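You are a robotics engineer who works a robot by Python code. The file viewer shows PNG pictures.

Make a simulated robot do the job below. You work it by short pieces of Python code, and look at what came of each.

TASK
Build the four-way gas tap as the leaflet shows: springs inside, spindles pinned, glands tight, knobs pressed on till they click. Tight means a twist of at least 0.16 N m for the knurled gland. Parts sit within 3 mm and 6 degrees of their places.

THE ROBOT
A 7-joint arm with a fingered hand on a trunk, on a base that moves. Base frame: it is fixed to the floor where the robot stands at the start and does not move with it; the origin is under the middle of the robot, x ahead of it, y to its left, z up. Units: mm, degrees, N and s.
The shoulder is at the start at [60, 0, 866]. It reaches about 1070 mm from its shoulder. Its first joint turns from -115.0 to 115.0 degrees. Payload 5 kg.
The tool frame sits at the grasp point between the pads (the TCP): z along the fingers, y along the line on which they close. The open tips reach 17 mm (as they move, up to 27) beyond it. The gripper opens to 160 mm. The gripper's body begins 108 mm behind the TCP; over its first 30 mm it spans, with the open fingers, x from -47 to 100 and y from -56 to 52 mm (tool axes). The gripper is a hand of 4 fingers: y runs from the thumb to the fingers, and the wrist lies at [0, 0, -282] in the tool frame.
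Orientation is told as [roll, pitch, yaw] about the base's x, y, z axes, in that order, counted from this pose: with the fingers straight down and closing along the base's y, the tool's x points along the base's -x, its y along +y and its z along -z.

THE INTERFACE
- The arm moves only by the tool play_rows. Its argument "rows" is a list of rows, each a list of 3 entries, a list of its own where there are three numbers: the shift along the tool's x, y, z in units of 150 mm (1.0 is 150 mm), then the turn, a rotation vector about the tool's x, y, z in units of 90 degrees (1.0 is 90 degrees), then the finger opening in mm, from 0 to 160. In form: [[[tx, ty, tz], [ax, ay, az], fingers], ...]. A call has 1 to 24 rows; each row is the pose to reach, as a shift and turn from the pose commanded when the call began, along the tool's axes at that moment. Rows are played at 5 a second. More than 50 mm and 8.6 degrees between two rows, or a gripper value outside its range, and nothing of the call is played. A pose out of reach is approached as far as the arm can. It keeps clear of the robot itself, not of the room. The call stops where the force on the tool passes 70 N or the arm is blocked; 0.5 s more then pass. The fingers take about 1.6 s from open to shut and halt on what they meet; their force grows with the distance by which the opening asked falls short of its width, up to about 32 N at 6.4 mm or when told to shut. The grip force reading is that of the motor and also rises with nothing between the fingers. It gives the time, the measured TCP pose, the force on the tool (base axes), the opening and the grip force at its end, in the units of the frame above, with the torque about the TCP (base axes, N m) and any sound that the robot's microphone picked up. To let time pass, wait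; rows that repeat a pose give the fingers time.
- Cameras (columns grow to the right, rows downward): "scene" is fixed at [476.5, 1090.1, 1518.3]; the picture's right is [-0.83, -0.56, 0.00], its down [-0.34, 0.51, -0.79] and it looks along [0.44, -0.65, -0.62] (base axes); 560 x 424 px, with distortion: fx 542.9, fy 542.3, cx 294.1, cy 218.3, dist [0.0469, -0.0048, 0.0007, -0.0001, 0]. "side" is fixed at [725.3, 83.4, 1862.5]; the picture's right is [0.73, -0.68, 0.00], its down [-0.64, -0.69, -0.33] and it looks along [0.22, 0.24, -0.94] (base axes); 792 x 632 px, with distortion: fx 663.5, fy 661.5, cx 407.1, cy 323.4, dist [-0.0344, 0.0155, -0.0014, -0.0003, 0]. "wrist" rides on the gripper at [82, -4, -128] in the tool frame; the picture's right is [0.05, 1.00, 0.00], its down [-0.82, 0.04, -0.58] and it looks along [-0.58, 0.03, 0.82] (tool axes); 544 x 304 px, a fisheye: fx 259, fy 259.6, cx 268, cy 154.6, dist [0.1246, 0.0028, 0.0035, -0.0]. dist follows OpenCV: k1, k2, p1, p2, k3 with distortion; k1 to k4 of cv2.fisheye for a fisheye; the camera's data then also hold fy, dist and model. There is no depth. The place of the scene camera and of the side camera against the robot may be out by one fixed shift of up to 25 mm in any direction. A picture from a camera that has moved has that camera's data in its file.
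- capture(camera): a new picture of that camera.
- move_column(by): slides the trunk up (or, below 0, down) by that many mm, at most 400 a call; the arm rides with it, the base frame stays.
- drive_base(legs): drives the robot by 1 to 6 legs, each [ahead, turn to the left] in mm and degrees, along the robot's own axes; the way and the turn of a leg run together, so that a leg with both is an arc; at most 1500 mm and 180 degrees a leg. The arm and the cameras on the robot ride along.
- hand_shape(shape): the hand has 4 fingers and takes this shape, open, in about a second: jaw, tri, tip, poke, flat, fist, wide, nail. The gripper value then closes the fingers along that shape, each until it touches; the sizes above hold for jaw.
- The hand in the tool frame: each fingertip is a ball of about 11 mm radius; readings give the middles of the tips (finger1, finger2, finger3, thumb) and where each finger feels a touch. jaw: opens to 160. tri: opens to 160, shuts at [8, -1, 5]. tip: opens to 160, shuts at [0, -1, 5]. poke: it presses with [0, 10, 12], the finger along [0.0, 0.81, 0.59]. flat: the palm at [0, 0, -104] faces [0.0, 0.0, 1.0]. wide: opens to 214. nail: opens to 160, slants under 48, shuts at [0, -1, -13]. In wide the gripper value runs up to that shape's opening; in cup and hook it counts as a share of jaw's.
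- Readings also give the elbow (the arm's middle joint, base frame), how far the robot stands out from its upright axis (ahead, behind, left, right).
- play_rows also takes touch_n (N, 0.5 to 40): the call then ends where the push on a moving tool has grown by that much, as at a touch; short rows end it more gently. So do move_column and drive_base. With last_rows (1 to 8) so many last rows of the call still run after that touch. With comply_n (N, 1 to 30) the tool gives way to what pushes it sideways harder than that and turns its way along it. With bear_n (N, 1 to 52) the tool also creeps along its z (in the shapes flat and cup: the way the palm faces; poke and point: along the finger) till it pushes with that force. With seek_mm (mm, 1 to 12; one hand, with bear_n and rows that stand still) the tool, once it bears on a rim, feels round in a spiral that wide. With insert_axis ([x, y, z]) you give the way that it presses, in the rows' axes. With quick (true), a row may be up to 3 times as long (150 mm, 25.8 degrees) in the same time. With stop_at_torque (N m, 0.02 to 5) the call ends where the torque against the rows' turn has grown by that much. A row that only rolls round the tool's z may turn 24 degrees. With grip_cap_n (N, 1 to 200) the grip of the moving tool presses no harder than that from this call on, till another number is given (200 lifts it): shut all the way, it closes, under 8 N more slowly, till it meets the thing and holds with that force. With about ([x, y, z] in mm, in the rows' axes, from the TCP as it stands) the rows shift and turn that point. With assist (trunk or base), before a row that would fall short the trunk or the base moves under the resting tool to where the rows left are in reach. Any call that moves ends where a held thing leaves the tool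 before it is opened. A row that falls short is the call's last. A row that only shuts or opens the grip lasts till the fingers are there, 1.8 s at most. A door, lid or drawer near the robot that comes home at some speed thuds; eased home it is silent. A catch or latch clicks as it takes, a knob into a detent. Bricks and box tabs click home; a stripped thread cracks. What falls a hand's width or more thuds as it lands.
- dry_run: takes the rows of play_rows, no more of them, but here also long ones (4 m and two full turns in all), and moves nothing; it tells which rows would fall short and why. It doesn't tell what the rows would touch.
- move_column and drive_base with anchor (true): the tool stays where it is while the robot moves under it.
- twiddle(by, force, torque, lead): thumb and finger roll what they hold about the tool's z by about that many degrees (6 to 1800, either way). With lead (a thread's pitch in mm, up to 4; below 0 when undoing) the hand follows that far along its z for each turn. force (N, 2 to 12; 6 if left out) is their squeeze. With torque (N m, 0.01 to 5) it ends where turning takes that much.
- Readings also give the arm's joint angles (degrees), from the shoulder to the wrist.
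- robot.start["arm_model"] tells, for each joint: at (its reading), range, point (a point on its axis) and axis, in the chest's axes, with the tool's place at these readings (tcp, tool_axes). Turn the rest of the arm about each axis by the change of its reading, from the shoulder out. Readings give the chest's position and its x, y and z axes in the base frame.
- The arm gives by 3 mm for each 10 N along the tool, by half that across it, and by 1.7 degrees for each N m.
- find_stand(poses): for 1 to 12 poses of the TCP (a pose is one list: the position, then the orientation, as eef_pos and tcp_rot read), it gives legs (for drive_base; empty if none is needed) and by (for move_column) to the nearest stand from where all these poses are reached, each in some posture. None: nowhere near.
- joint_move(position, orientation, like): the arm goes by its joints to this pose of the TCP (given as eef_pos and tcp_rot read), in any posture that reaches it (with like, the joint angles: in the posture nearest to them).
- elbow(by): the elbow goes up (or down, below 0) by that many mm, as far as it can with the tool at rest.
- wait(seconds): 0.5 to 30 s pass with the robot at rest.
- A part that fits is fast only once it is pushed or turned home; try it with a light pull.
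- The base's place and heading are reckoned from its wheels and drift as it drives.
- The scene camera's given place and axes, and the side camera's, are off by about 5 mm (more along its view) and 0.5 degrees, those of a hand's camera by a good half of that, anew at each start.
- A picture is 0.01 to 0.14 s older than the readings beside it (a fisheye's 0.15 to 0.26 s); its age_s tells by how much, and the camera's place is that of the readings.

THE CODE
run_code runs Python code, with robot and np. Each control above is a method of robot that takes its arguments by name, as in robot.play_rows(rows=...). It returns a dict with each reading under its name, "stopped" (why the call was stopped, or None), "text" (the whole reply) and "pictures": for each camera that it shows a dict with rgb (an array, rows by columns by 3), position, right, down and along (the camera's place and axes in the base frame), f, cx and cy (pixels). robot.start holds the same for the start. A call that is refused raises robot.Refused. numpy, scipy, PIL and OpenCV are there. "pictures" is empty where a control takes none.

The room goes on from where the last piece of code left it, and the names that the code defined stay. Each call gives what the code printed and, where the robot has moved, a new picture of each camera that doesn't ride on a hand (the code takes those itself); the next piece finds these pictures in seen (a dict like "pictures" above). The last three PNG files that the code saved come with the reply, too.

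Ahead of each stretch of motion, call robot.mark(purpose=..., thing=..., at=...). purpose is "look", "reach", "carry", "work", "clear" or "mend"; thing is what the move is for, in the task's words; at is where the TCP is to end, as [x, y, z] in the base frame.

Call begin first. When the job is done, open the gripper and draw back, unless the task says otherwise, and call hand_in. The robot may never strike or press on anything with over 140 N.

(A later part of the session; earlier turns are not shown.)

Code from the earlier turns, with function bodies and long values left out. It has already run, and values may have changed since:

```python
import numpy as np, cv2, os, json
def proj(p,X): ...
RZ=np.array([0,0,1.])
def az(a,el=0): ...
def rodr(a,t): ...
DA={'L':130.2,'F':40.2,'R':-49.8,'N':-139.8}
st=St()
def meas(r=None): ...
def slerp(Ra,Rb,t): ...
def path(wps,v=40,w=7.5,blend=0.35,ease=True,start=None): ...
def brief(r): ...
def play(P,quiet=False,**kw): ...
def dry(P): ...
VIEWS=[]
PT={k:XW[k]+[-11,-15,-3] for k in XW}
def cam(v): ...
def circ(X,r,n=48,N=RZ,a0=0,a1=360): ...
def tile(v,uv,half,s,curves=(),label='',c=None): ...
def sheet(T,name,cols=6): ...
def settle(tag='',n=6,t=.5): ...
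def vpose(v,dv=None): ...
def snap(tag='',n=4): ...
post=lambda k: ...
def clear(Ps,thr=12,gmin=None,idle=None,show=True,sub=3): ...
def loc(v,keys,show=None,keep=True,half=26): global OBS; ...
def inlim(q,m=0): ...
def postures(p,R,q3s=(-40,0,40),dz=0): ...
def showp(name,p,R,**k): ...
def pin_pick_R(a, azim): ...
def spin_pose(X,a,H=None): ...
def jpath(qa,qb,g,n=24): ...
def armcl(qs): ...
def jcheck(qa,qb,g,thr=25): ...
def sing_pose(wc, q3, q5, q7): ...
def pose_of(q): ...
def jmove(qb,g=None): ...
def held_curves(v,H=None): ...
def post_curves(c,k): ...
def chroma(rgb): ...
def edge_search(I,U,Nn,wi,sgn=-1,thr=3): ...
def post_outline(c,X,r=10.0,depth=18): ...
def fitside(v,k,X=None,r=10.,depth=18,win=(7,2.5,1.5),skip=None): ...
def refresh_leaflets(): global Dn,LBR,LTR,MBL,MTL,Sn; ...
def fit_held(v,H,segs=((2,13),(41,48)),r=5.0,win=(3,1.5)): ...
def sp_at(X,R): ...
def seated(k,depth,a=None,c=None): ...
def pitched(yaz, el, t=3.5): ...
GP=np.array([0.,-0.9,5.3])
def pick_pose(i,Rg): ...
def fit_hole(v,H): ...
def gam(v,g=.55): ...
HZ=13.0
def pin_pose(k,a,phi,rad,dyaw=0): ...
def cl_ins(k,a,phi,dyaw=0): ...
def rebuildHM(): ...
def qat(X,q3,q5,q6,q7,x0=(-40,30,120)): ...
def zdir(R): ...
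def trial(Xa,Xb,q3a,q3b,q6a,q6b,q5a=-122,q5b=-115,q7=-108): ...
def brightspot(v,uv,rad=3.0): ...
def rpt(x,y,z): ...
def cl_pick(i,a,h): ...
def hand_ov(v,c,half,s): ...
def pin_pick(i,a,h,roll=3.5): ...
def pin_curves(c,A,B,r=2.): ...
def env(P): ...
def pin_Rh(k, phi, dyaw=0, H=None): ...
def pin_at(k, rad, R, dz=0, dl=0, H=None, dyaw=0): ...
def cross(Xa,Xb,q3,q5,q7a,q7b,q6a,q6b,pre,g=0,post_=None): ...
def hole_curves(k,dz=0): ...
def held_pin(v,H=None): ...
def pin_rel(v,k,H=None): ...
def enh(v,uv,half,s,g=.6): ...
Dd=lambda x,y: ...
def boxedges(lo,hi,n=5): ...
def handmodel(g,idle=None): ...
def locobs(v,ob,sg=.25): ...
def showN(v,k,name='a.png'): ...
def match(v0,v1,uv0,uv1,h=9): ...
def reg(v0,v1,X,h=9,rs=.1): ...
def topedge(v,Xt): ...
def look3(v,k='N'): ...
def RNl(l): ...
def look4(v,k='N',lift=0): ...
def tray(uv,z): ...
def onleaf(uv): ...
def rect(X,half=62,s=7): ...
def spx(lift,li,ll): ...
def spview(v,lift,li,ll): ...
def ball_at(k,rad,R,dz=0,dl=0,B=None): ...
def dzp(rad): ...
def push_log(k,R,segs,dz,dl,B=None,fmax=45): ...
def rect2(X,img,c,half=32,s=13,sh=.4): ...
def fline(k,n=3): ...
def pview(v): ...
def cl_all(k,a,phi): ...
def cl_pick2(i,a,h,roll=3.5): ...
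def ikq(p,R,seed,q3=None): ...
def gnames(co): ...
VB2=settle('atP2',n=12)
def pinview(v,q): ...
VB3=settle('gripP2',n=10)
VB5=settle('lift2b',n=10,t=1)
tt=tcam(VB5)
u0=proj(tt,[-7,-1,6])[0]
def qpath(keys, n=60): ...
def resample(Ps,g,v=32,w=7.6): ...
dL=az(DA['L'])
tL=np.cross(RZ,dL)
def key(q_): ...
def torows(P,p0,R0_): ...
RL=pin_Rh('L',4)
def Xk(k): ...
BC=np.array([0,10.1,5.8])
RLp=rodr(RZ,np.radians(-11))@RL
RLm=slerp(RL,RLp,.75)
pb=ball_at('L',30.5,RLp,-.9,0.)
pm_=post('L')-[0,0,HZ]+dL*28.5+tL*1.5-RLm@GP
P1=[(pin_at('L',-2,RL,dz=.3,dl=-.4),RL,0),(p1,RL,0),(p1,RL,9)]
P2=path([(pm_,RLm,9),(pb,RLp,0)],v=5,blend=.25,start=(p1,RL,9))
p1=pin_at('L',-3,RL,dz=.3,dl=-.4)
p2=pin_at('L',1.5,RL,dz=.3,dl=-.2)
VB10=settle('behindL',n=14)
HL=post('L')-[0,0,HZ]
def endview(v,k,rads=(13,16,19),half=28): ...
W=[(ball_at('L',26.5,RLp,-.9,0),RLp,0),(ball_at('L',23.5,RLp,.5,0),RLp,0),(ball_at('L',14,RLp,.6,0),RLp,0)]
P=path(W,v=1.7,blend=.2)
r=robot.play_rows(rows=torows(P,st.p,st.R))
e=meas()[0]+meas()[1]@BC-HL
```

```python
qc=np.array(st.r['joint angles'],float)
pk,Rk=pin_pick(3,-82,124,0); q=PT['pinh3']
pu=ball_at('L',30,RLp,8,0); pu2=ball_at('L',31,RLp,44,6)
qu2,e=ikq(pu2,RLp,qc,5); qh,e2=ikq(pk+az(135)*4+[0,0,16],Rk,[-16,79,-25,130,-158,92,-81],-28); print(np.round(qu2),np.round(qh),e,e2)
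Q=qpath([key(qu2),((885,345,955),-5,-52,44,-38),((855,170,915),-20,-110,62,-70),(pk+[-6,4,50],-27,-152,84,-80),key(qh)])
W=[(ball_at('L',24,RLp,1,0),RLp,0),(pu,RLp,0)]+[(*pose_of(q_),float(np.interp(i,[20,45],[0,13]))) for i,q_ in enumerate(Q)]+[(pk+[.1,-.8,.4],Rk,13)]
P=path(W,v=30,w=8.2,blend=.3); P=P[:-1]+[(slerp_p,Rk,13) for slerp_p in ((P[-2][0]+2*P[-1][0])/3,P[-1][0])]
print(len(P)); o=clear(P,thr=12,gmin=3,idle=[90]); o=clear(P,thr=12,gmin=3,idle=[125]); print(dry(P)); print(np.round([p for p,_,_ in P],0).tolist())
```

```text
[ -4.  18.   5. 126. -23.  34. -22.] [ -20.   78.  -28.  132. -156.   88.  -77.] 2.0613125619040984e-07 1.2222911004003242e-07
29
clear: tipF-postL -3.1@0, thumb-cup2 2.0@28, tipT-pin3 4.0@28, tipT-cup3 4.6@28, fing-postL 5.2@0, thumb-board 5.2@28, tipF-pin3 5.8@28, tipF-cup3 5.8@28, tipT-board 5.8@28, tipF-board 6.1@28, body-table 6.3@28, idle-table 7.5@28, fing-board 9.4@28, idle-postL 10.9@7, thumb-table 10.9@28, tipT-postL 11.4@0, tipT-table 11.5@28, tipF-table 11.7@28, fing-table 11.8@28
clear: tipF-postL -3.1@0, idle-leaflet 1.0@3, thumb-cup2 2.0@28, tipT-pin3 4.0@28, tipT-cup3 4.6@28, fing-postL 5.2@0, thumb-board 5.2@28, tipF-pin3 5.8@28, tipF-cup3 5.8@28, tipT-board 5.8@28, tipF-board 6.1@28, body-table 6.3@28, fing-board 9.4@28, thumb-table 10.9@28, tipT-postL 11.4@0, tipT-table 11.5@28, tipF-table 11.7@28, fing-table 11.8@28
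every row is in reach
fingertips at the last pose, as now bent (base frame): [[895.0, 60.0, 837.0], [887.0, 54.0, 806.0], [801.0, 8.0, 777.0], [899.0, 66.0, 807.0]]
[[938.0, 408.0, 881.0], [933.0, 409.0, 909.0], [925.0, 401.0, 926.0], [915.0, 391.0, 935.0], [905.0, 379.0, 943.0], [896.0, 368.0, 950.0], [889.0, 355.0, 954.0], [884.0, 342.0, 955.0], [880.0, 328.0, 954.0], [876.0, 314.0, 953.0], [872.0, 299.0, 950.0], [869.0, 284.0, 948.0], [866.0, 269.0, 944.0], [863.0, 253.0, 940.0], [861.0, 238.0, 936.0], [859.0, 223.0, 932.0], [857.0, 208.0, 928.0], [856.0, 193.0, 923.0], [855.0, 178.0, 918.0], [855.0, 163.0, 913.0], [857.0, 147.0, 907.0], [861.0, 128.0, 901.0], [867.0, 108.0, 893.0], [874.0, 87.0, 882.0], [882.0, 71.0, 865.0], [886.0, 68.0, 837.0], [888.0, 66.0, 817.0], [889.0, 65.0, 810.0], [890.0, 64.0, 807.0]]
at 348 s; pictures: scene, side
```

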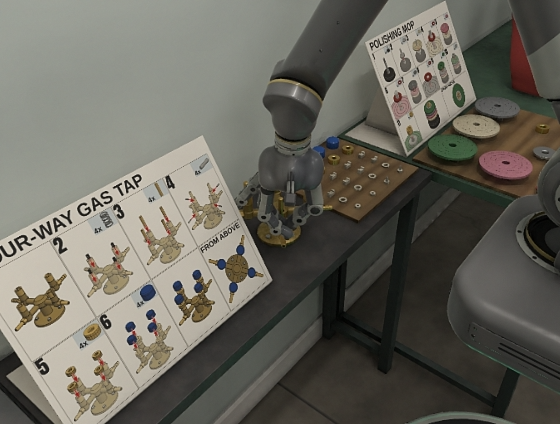

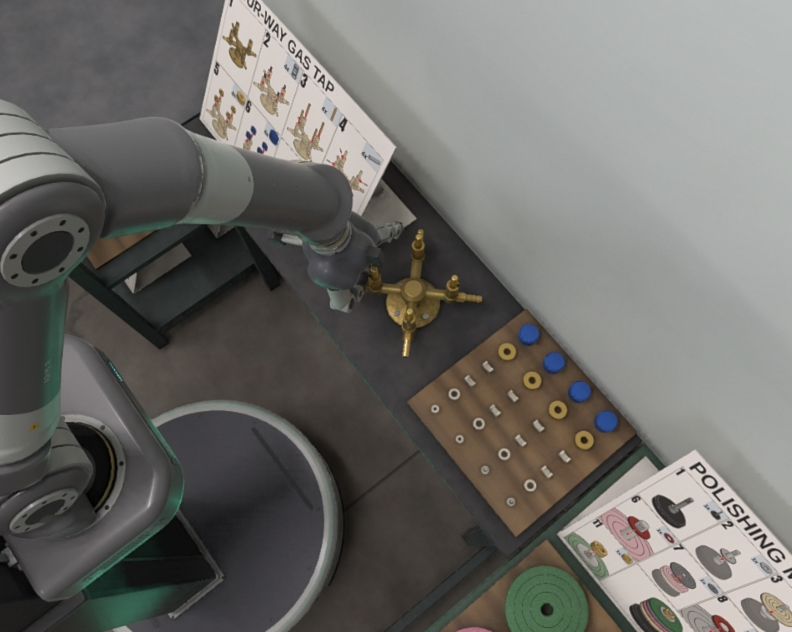

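```python
pu=ball_at('L',27,RLp,10,1); pu2=ball_at('L',27,RLp,46,8)
qu2,e=ikq(pu2,RLp,qc,5)
Q=qpath([key(qu2),((885,345,955),-5,-52,44,-38),((855,170,915),-20,-110,62,-70),(pk+[-6,4,50],-27,-152,84,-80),key(qh)])
p1=ball_at('L',24.5,RLp,.6,0)
W=[(pu,RLp,0)]+[(*pose_of(q_),float(np.interp(i,[20,45],[0,13]))) for i,q_ in enumerate(Q)]
P=[(p1,RLp,0)]+path(W,v=30,w=8.3,blend=.3,start=(p1,RLp,0)); pg=pk+[.1,-.8,.4]
P+=[(pg+(P[-1][0]-pg)*t,Rk,13) for t in (.62,.3,.1,0)]
print(len(P)); o=clear(P,thr=10,gmin=3,idle=[125]); d=dry(P); print(d[:30])
robot.mark(purpose='reach',thing='pin 3',at=[float(x) for x in pk])
if 'every row' in d:
    r=play(P[:24],quiet=True); brief(r)
    if not r['stopped']:
        r=play(P[24:])
        VC1=settle('atP3',n=12)
        p,R=loc(VC1,['pinh3','sph4','gl2','gl3','gl4'],'l.png',keep=False)
        print('pin top in tool',R.T@(q+[0,0,12]-p)); sheet(pinview(VC1,q),'t.png',3)
```

```text
32
clear: tipF-postL -4.0@0, thumb-cup2 2.0@31, idle-leaflet 3.5@4, tipT-pin3 4.0@30, fing-postL 4.2@0, tipT-cup3 4.6@31, thumb-board 5.2@31, tipF-pin3 5.8@31, tipF-cup3 5.8@31, tipT-board 5.8@31, tipF-board 6.1@31, body-table 6.3@31, fing-board 9.4@31
every row is in reach
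fingerti
clock: 353.2 | eef_pos: [868.6, 99.0, 890.5] | tcp_rot: [-44.9, 72.0, 64.5] | force: [-0.6, 0.2, 0.5] | moment: [0.0, 0.0, 0.03] | grip_width: 12.4 | finger_force: 0.1 | fingertips: [[30.1, 16.4, 6.4], [0.0, 17.1, 7.3], [-30.0, 124.8, -15.5], [0.5, -19.5, 3.5]] | joint angles: [-21.0, 57.0, -23.0, 138.3, -137.5, 75.9, -78.3] | joints allow a turn about the tool's z of: [280.0, -190.0]
err [0.1  0.23 2.15] 0.31
clock: 355.1 | eef_pos: [890.0, 64.1, 809.2] | tcp_rot: [-1.7, 82.1, 122.5] | force: [-0.1, -0.1, -0.4] | moment: [0.0, -0.02, -0.01] | grip_width: 12.5 | finger_force: 0.0 | fingertips: [[30.1, 16.4, 6.4], [0.0, 17.1, 7.3], [-30.0, 124.8, -15.5], [0.5, -19.5, 3.5]] | joint angles: [-21.2, 81.8, -28.8, 129.7, -154.1, 86.4, -74.3] | joints allow a turn about the tool's z of: [260.0, -120.0]
loc atP3 dv [-0.12 -1.12 -0.72 -0.03 -0.   -0.02] true-cmd [-0.19 -0.22  0.14] [ 0.06 -0.24  0.12] res [ 0.02  0.03 -0.06 -0.    0.09  0.03  0.   -0.05 -0.01 -0.04] [('pinh3', np.float64(6.36), 44), ('sph4', np.float64(9.28), 38), ('gl2', np.float64(14.36), 48), ('gl3', np.float64(14.37), 47), ('gl4', np.float64(14.29), 45)]
pin top in tool [ 0.33 -1.94  3.75]
at 356 s; pictures: scene, side, l.png, t.png
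```

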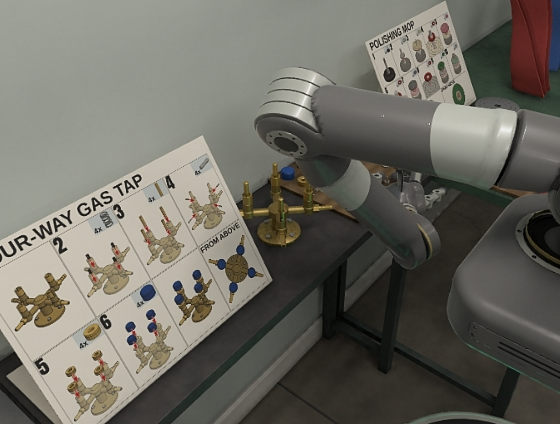

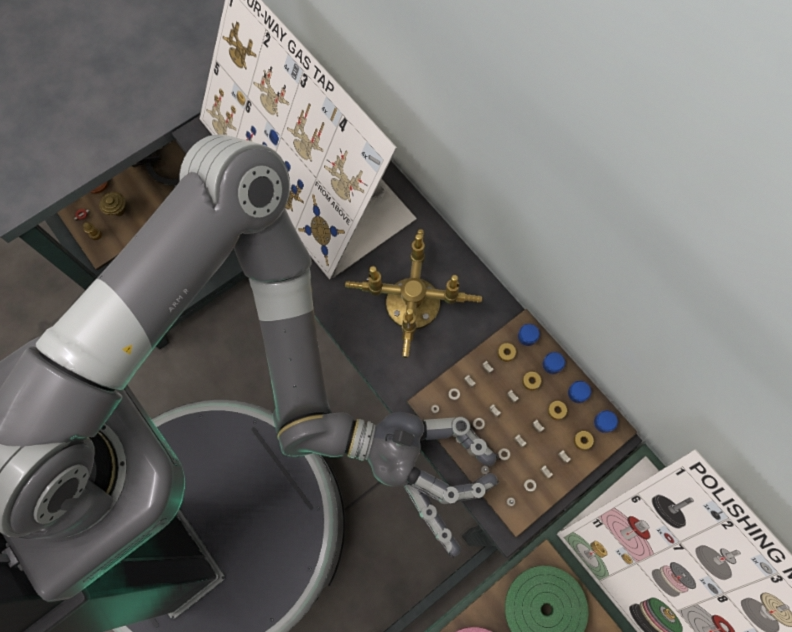

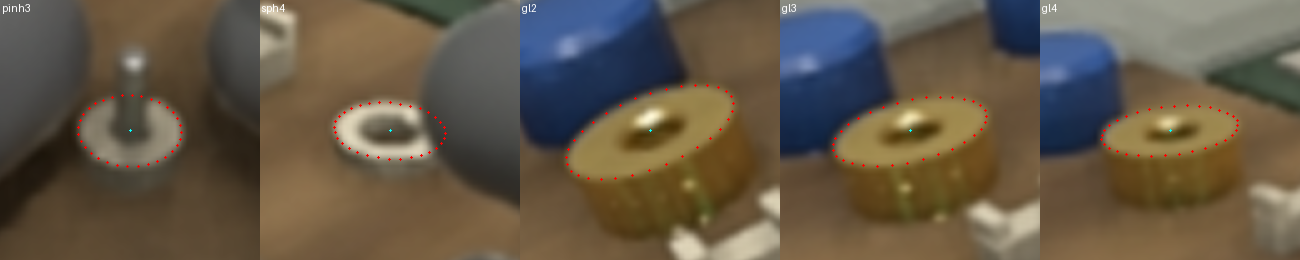

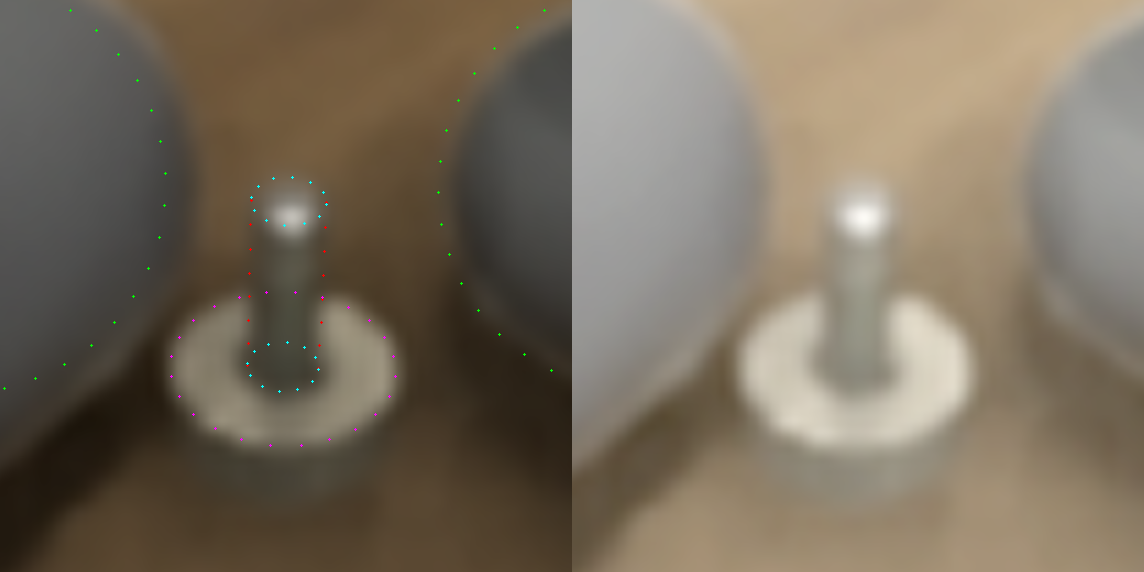

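```python
pg=st.p+R@np.array([-.95,-1.6,-.6])
r=play([(pg,Rk,8),(pg,Rk,8)],quiet=True)
VC2=settle('atP3b',n=12)
p,R=loc(VC2,['pinh3','gl2','gl3','gl4'],None,keep=False)
e=R.T@(q+[0,0,12]-p); print('pin top in tool',e)
if .85<e[0]<1.6 and abs(e[1]+.6)<1 and abs(e[2]-4.4)<.9:
    r=play([(st.p,st.R,0),(st.p,st.R,0)],grip_cap_n=7.5)
    VC3=snap('gripP3',n=12)
    p,R=loc(VC3,['pinh3','gl2','gl3','gl4'],None,keep=False); print('pin top in tool',R.T@(q+[0,0,12]-p)); sheet(pinview(VC3,q)+pinview(VB3,PT['pinh2'])[1:],'t.png',3)
```

```text
loc atP3b dv [ 1.26 -0.67  0.42 -0.03  0.14 -0.04] true-cmd [ 0.77 -0.44  0.02] [ 0.05 -0.06  0.1 ] res [-0.11 -0.18 -0.24  0.21  0.21  0.05  0.37 -0.06] [('pinh3', np.float64(5.29), 25), ('gl2', np.float64(14.29), 48), ('gl3', np.float64(14.33), 48), ('gl4', np.float64(14.36), 45)]
pin top in tool [1.31 0.34 3.62]
err [-0.12  0.04 -0.5 ] 0.31
clock: 357.9 | eef_pos: [890.7, 65.4, 805.7] | tcp_rot: [-1.7, 82.1, 122.5] | force: [-1.2, -0.2, -0.1] | mean force: [0.09, 0.15, 0.22] | moment: [-0.03, -0.01, -0.02] | grip_width: 3.0 | finger_force: 7.4 | fingertips: [[30.2, 7.1, 4.4], [0.7, 12.0, 6.7], [-29.3, 98.1, 3.0], [0.0, -12.2, 2.5]] | touch: [-, [0.1, 2.1, 5.5], -, [0.7, -2.0, 6.3]] | joint angles: [-21.3, 81.8, -28.7, 129.6, -153.8, 86.3, -74.5] | joints allow a turn about the tool's z of: [260.0, -120.0]
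loc gripP3 dv [ 0.04 -0.41  0.69 -0.    0.06  0.04] true-cmd [-0.44 -0.18  0.3 ] [ 0.07 -0.14  0.17] res [ 0.01 -0.11 -0.08  0.06  0.02  0.05  0.06 -0.  ] [('pinh3', np.float64(5.95), 23), ('gl2', np.float64(14.37), 48), ('gl3', np.float64(14.42), 48), ('gl4', np.float64(14.38), 45)]
pin top in tool [ 1.16 -0.51  4.54]
at 358 s; pictures: scene, side, t.png
```

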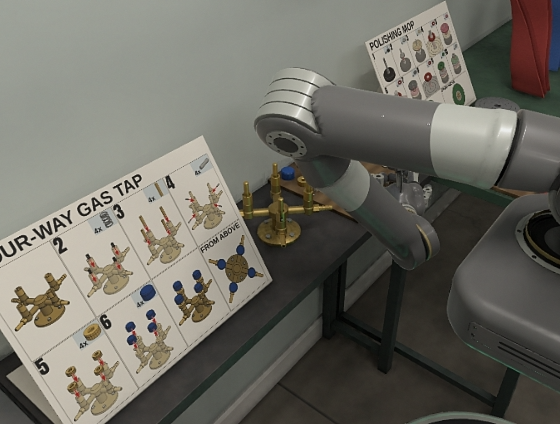

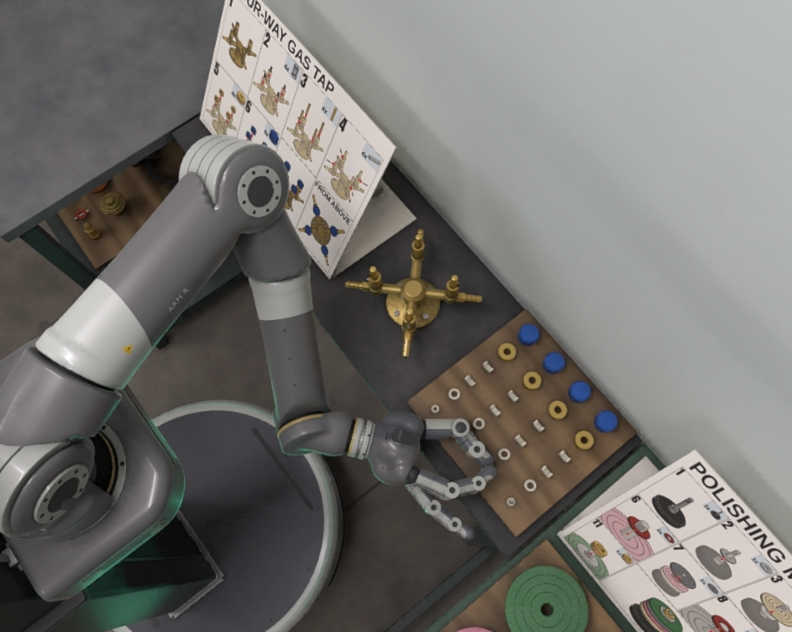

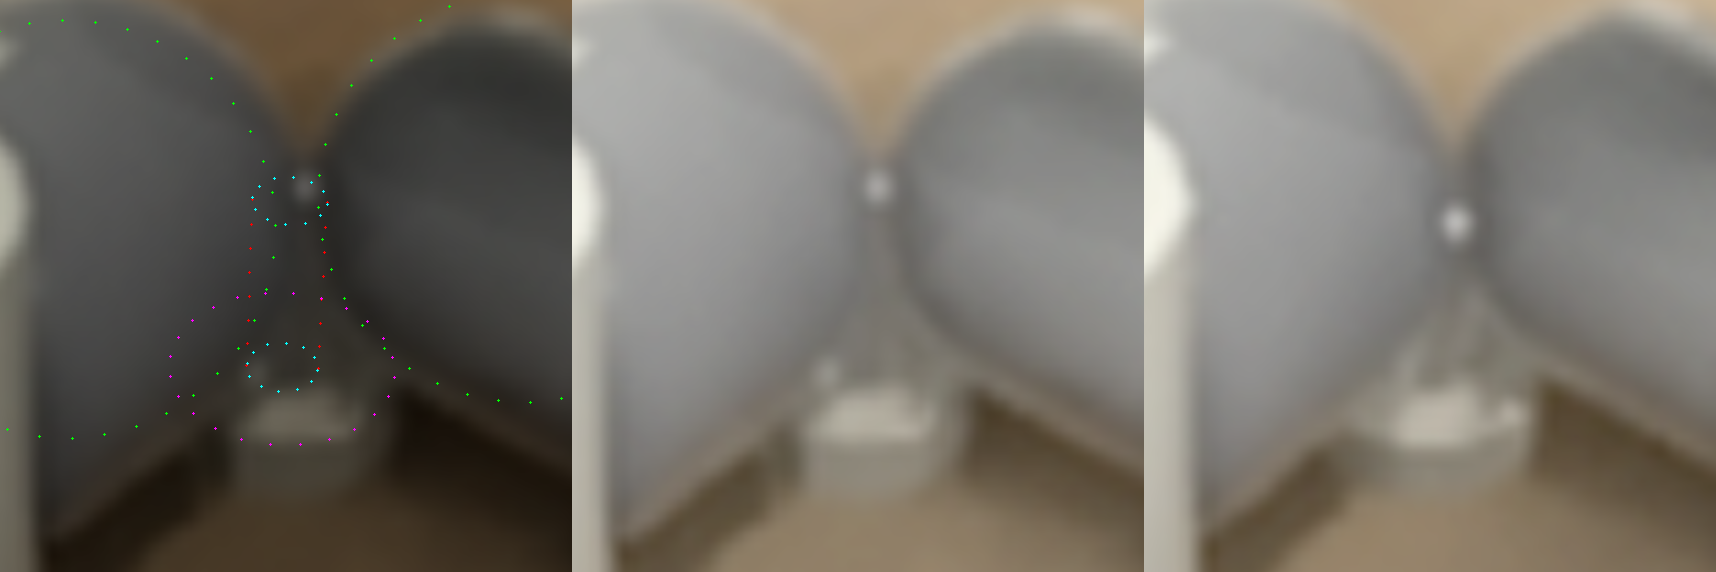

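```python
VC4=settle('gripP3b',n=14); print(st.r['touch'],st.r['fingertips'],st.r['finger_force'],st.r['grip_width'])
VC5=settle('gripP3c',n=14); print(st.r['touch'],st.r['fingertips'],st.r['finger_force'],st.r['grip_width'])
sheet([tile(gam(v),u0,22,9,[],v['tag'],c=tt) for v in(VC1,VC2,VC3,VC4,VC5,VB3,VB5,VIEWS[52])],'t.png',4)
```

```text
[None, [-0.7, 1.7, 6.7], None, [-0.6, -2.2, 6.1]] [[30.9, 5.9, 4.2], [0.7, 12.0, 6.7], [-30.0, 94.8, 4.4], [0.0, -12.2, 2.5]] 7.5 2.9
[None, [0.4, 1.0, 6.7], None, [0.2, -1.9, 6.1]] [[30.9, 5.9, 4.2], [0.7, 12.0, 6.7], [-29.8, 94.5, 5.3], [0.0, -12.2, 2.5]] 7.3 2.8
at 359 s; pictures: scene, side, t.png
```

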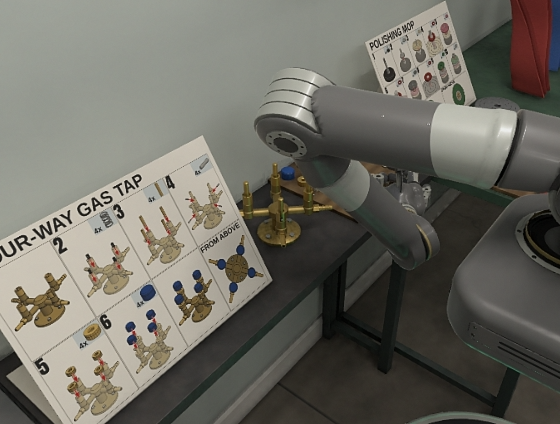

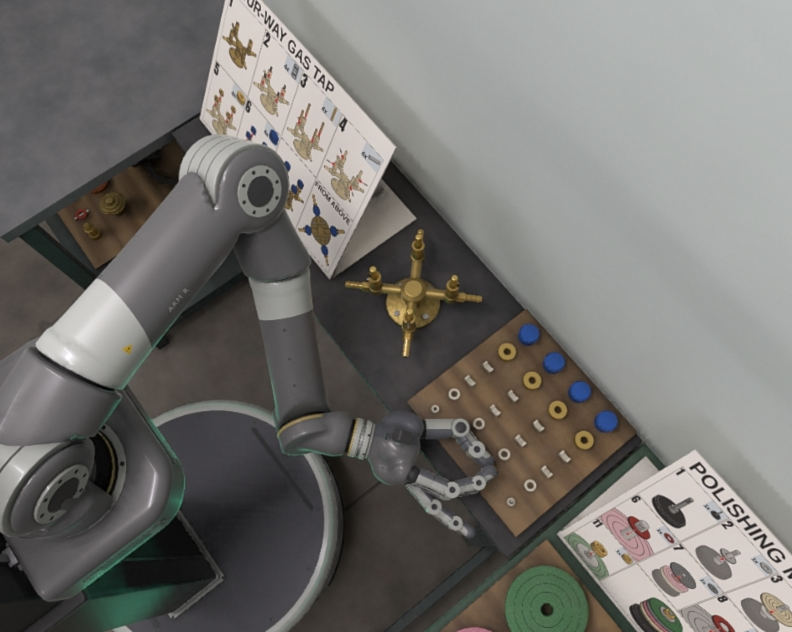

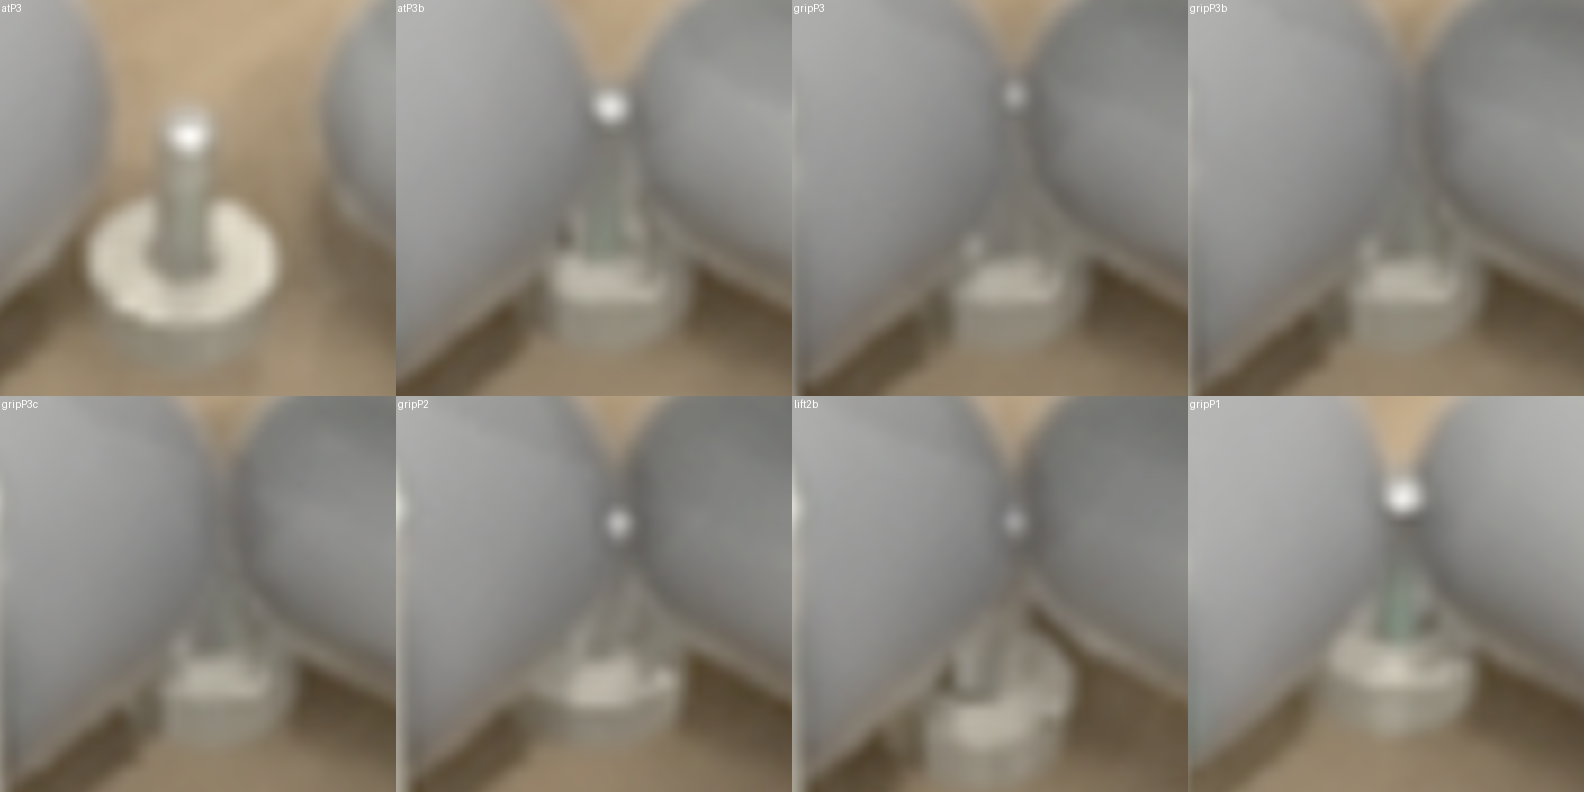

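```python
import inspect
import linecache,re
ks=sorted([k for k in linecache.cache if re.match(r'.*code\d+',k)],key=lambda s:int(re.findall(r'\d+',s)[-1]))
VC6=snap('gripP3d',n=14)
sheet([tile(gam(v),u0,22,9,[],v['tag'],c=tt) for v in(VC1,VC2,VC3,VC6,VB3,VB5)],'t.png',3)
from PIL import Image
Image.fromarray(VC6['rgb']).resize((1088,608),Image.LANCZOS).save('w.png')
print(st.r['touch'],st.r['fingertips'],st.r['finger_force'],st.r['grip_width'])
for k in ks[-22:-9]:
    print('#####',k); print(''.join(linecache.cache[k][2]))
```

```text
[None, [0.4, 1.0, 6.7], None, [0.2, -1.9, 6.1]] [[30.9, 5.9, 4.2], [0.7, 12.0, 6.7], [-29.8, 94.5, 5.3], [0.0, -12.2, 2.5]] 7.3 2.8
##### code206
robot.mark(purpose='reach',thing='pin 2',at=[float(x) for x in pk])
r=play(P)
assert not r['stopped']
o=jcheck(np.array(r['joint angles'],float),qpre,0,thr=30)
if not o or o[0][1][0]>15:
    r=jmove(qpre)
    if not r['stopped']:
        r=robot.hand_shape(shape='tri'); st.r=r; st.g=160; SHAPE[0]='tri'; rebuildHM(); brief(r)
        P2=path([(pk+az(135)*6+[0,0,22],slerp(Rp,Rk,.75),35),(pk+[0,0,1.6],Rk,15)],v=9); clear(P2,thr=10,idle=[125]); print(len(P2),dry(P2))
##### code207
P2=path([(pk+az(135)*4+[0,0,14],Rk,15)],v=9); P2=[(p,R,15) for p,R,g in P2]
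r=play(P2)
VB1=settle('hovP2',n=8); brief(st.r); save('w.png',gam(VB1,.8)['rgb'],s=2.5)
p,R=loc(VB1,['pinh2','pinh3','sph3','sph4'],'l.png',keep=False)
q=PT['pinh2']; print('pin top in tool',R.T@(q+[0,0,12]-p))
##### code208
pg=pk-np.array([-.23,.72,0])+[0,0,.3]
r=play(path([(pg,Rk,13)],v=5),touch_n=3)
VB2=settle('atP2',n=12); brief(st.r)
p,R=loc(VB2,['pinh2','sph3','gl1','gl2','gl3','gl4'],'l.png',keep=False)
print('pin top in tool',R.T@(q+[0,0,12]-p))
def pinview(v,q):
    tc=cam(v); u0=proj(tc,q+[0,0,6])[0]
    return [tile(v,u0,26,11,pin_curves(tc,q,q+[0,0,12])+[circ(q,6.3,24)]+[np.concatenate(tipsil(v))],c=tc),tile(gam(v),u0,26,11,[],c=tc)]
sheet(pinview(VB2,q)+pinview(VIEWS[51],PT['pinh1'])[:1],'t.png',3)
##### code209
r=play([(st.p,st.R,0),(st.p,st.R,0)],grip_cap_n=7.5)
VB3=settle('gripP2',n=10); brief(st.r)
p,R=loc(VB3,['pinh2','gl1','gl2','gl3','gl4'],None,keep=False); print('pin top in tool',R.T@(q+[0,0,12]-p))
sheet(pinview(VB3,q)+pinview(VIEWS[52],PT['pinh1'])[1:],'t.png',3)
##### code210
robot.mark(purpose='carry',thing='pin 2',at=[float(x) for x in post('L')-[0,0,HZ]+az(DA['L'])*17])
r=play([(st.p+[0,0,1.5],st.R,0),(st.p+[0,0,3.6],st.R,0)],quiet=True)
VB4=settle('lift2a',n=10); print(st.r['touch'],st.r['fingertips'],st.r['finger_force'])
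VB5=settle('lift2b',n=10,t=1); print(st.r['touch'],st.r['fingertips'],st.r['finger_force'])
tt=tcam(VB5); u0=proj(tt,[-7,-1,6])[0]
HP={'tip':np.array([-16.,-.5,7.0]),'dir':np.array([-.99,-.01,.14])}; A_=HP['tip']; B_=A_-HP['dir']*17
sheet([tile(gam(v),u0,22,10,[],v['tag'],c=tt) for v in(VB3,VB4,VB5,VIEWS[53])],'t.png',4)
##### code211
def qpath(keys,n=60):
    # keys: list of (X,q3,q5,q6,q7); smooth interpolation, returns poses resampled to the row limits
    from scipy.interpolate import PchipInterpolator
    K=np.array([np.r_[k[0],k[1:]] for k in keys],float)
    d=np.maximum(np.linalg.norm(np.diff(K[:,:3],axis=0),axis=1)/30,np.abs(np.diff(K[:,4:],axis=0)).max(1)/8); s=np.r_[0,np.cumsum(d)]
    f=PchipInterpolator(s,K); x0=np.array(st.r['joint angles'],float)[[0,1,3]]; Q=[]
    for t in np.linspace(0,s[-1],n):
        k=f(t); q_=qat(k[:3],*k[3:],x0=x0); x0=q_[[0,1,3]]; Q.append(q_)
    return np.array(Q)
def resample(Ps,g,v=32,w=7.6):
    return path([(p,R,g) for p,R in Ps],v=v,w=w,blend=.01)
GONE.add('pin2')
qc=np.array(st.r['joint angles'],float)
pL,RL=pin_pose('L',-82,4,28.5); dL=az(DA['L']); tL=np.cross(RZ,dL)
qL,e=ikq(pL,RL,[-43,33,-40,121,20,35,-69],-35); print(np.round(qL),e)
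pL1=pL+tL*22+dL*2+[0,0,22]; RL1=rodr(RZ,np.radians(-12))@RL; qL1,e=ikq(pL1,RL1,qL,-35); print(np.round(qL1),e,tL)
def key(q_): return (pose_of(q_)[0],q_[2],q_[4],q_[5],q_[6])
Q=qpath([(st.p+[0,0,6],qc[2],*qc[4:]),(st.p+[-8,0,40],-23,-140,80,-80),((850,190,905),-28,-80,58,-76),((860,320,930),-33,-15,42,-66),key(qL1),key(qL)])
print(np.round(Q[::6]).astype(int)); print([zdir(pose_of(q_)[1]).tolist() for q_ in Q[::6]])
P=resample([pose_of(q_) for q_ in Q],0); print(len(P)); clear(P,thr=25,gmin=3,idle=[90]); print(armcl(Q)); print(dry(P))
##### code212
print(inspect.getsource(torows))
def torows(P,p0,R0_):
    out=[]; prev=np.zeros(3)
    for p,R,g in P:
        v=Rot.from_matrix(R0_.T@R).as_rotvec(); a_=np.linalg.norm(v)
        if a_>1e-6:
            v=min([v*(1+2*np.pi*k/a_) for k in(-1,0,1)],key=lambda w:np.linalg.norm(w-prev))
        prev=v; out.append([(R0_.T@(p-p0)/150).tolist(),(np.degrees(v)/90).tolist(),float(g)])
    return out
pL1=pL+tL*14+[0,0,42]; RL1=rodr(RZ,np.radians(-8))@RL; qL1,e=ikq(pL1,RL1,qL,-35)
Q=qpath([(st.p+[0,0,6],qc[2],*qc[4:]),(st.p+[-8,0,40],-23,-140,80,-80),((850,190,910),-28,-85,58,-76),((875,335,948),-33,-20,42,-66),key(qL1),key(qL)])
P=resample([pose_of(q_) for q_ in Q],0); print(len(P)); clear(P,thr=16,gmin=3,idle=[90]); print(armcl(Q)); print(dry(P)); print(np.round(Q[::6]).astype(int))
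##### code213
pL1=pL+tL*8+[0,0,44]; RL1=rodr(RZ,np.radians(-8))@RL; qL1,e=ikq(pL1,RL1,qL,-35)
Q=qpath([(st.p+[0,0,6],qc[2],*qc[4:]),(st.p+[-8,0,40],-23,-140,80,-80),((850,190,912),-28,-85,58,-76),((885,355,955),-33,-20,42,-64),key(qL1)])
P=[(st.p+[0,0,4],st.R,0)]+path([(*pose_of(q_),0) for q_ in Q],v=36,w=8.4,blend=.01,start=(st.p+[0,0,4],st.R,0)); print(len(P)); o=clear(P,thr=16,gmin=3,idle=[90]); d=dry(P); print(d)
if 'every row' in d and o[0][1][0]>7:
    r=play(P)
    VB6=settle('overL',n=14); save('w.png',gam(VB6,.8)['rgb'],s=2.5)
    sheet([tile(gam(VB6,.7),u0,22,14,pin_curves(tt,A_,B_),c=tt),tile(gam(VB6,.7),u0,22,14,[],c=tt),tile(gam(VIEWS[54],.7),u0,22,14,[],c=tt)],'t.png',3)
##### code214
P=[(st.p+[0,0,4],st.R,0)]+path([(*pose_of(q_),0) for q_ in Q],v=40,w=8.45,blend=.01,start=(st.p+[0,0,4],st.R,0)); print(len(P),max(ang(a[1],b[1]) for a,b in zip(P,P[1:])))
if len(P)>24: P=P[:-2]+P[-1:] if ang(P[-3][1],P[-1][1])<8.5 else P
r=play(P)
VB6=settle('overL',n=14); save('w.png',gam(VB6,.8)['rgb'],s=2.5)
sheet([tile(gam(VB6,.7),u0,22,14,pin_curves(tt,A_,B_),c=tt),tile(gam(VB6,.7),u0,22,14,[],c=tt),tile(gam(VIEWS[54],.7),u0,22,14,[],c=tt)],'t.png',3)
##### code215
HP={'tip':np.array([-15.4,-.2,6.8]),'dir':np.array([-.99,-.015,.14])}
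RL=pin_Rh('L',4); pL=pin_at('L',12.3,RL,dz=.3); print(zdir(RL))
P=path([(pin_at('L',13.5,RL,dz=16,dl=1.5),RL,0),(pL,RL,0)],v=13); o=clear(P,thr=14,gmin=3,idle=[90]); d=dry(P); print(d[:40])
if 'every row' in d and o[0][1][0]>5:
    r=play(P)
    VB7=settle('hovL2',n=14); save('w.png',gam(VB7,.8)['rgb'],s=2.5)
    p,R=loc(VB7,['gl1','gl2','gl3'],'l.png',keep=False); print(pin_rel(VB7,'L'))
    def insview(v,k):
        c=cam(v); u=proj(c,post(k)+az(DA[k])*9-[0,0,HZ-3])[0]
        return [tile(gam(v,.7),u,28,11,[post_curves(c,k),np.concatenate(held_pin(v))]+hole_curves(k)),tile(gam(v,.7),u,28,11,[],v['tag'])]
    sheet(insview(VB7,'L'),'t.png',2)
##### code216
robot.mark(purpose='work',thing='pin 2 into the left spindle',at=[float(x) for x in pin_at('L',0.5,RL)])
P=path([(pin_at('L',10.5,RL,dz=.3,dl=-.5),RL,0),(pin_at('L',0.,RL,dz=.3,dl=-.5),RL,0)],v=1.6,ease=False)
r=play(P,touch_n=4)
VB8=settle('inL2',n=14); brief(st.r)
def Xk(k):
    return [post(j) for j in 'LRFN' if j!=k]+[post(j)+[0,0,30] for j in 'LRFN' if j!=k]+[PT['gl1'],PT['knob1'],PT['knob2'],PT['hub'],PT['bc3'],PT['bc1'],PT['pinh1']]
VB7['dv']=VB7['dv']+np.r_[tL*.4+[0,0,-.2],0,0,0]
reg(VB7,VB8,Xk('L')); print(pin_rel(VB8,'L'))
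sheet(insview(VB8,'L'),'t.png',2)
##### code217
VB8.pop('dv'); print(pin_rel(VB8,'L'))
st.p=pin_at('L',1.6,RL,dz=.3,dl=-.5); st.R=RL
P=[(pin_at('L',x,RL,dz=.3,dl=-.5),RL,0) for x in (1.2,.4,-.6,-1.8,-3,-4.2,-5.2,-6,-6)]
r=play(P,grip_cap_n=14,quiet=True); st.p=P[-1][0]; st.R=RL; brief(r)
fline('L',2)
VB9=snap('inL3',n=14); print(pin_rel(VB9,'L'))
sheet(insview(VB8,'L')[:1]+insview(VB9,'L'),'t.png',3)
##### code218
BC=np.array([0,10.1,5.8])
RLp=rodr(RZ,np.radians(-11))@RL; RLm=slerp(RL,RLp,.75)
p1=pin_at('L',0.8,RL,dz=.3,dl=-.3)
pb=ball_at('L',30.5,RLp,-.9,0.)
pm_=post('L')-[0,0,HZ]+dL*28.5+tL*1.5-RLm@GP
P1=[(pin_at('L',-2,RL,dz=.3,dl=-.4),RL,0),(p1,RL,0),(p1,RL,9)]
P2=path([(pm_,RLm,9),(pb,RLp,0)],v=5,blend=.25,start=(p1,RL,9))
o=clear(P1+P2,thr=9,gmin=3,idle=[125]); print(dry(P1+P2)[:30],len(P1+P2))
at 359 s; pictures: t.png, w.png
```

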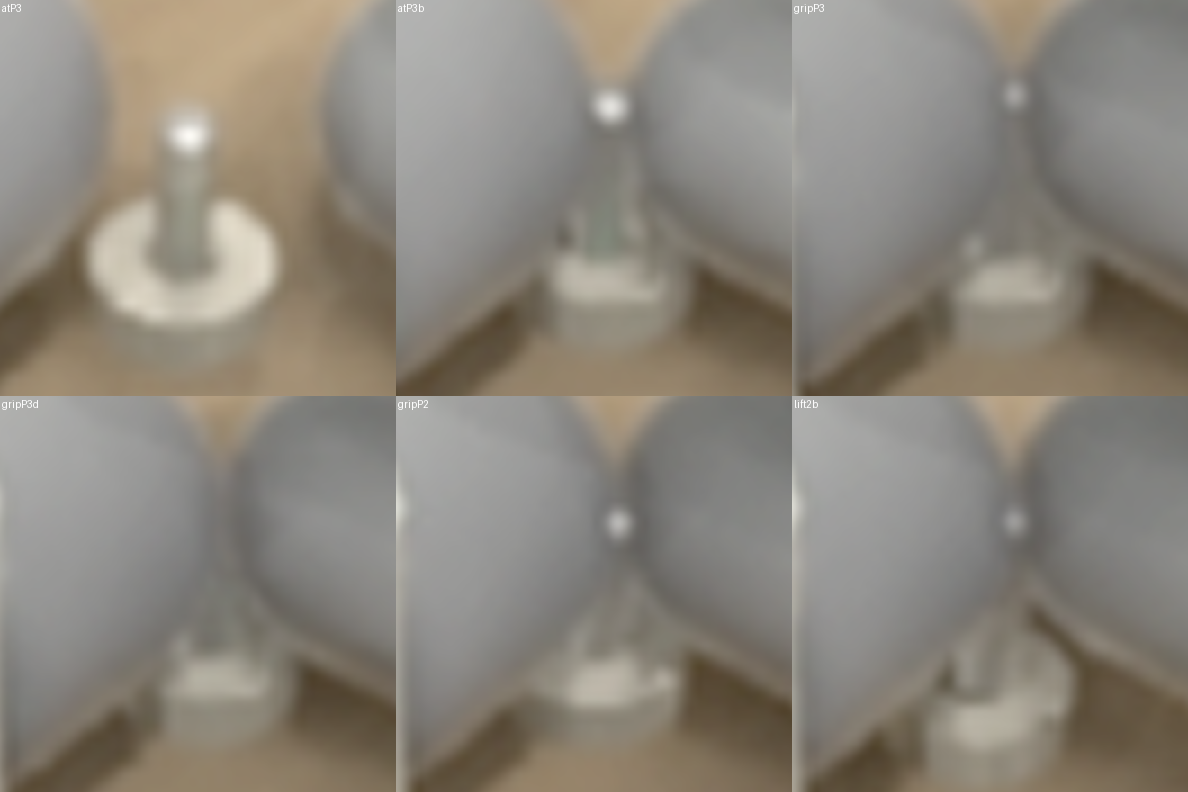

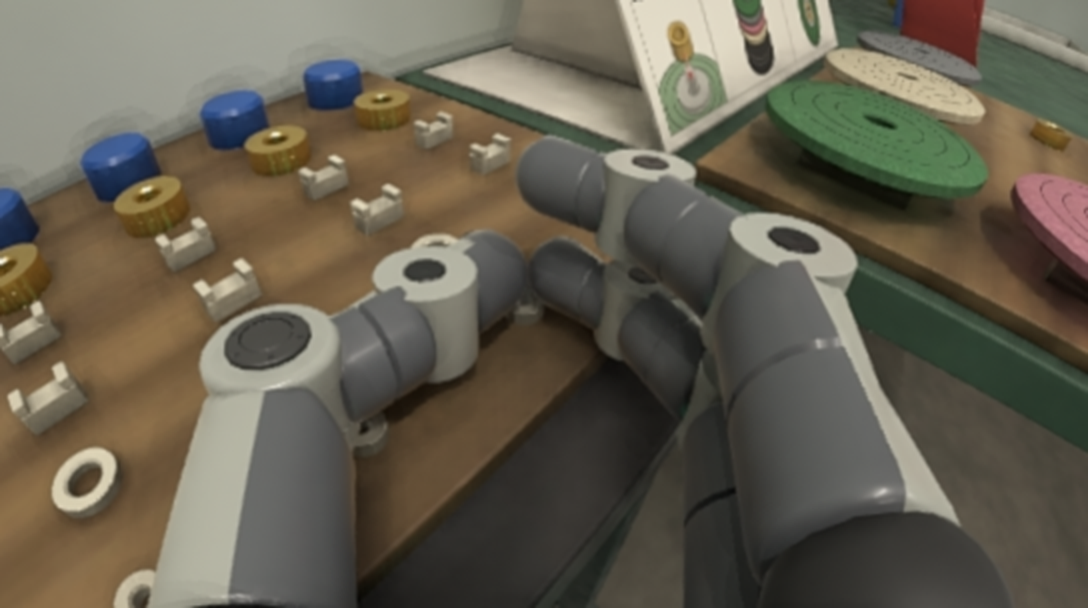

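```python
robot.mark(purpose='mend',thing='pin 3, pinched off centre',at=[float(x) for x in st.p])
r=play([(st.p,st.R,12),(st.p,st.R,12)])
VC7=settle('openP3',n=14)
p,R=loc(VC7,['pinh3','gl2','gl3','gl4'],None,keep=False); print('pin top in tool',R.T@(q+[0,0,12]-p))
def blob(v,half=14):
    im=v['rgb'].astype(float).min(2); u=np.round(u0).astype(int); w=im[u[1]-half:u[1]-2,u[0]-7:u[0]+8]
    j,i=np.unravel_index(w.argmax(),w.shape); Y,X=np.mgrid[:w.shape[0],:w.shape[1]]; m=(np.hypot(Y-j,X-i)<2.9)*np.clip(w-(w.max()+np.median(w))/2,0,None)
    return np.round([(m*X).sum()/m.sum()+u[0]-7,(m*Y).sum()/m.sum()+u[1]-half],2),w.max()
for v in (VB2,VB3,VB5,VC1,VC2,VC3,VC7): print(v['tag'],blob(v,18),v['r'].get('fingertips'),v['r'].get('grip_width'))
sheet([tile(gam(v),u0,22,9,[],v['tag'],c=tt) for v in(VB2,VC1,VC7,VB3,VC2,VC3)],'t.png',3)
```

```text
err [-0.12  0.04 -0.5 ] 0.31
clock: 360.4 | eef_pos: [890.7, 65.4, 805.7] | tcp_rot: [-1.6, 82.1, 122.6] | force: [-0.4, -0.4, 0.3] | mean force: [0.18, -0.08, 0.0] | moment: [0.0, 0.03, -0.02] | grip_width: 11.8 | finger_force: 0.1 | fingertips: [[30.6, 15.1, 5.7], [0.5, 16.7, 5.4], [-30.2, 122.9, -13.2], [0.5, -18.4, 4.0]] | joint angles: [-21.3, 81.8, -28.6, 129.5, -153.8, 86.3, -74.5] | joints allow a turn about the tool's z of: [260.0, -120.0]
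loc openP3 dv [ 0.12 -0.23  0.41 -0.01 -0.02 -0.03] true-cmd [-0.36 -0.01  0.01] [ 0.06 -0.21  0.11] res [-0.03  0.01 -0.03  0.01  0.07 -0.02  0.   -0.04] [('pinh3', np.float64(6.4), 44), ('gl2', np.float64(14.39), 48), ('gl3', np.float64(14.41), 48), ('gl4', np.float64(14.42), 45)]
pin top in tool [ 1.45 -0.36  4.61]
atP2 (array([261.  , 136.38]), np.float64(182.0)) [[29.6, 17.3, 5.7], [-0.3, 17.2, 5.7], [-29.6, 125.3, -15.0], [0.1, -20.1, 3.3]] 13.4
gripP2 (array([263.15, 137.26]), np.float64(101.0)) [[29.7, 3.5, 4.2], [-0.4, 10.2, 7.4], [-30.0, 103.5, -0.4], [-0.2, -12.5, 2.4]] 0.0
lift2b (array([263., 137.]), np.float64(78.0)) [[29.7, 3.5, 4.2], [0.1, 10.4, 6.9], [-29.6, 98.5, 4.4], [-0.2, -12.5, 2.4]] 0.0
atP3 (array([259.55, 138.18]), np.float64(175.0)) [[30.1, 16.4, 6.4], [0.0, 17.1, 7.3], [-30.0, 124.8, -15.5], [0.5, -19.5, 3.5]] 12.5
atP3b (array([262.4 , 134.99]), np.float64(146.0)) [[30.1, 10.3, 4.4], [-0.1, 10.7, 5.4], [-30.6, 112.5, -4.9], [-0.2, -13.4, 2.8]] 6.7
gripP3 (array([263.07, 133.67]), np.float64(82.0)) [[30.2, 7.1, 4.4], [0.7, 12.0, 6.7], [-29.3, 98.1, 3.0], [0.0, -12.2, 2.5]] 3.0
openP3 (array([262.91, 133.41]), np.float64(158.0)) [[30.6, 15.1, 5.7], [0.5, 16.7, 5.4], [-30.2, 122.9, -13.2], [-0.3, -18.6, 3.8]] 12.8
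at 361 s; pictures: scene, side, t.png
```

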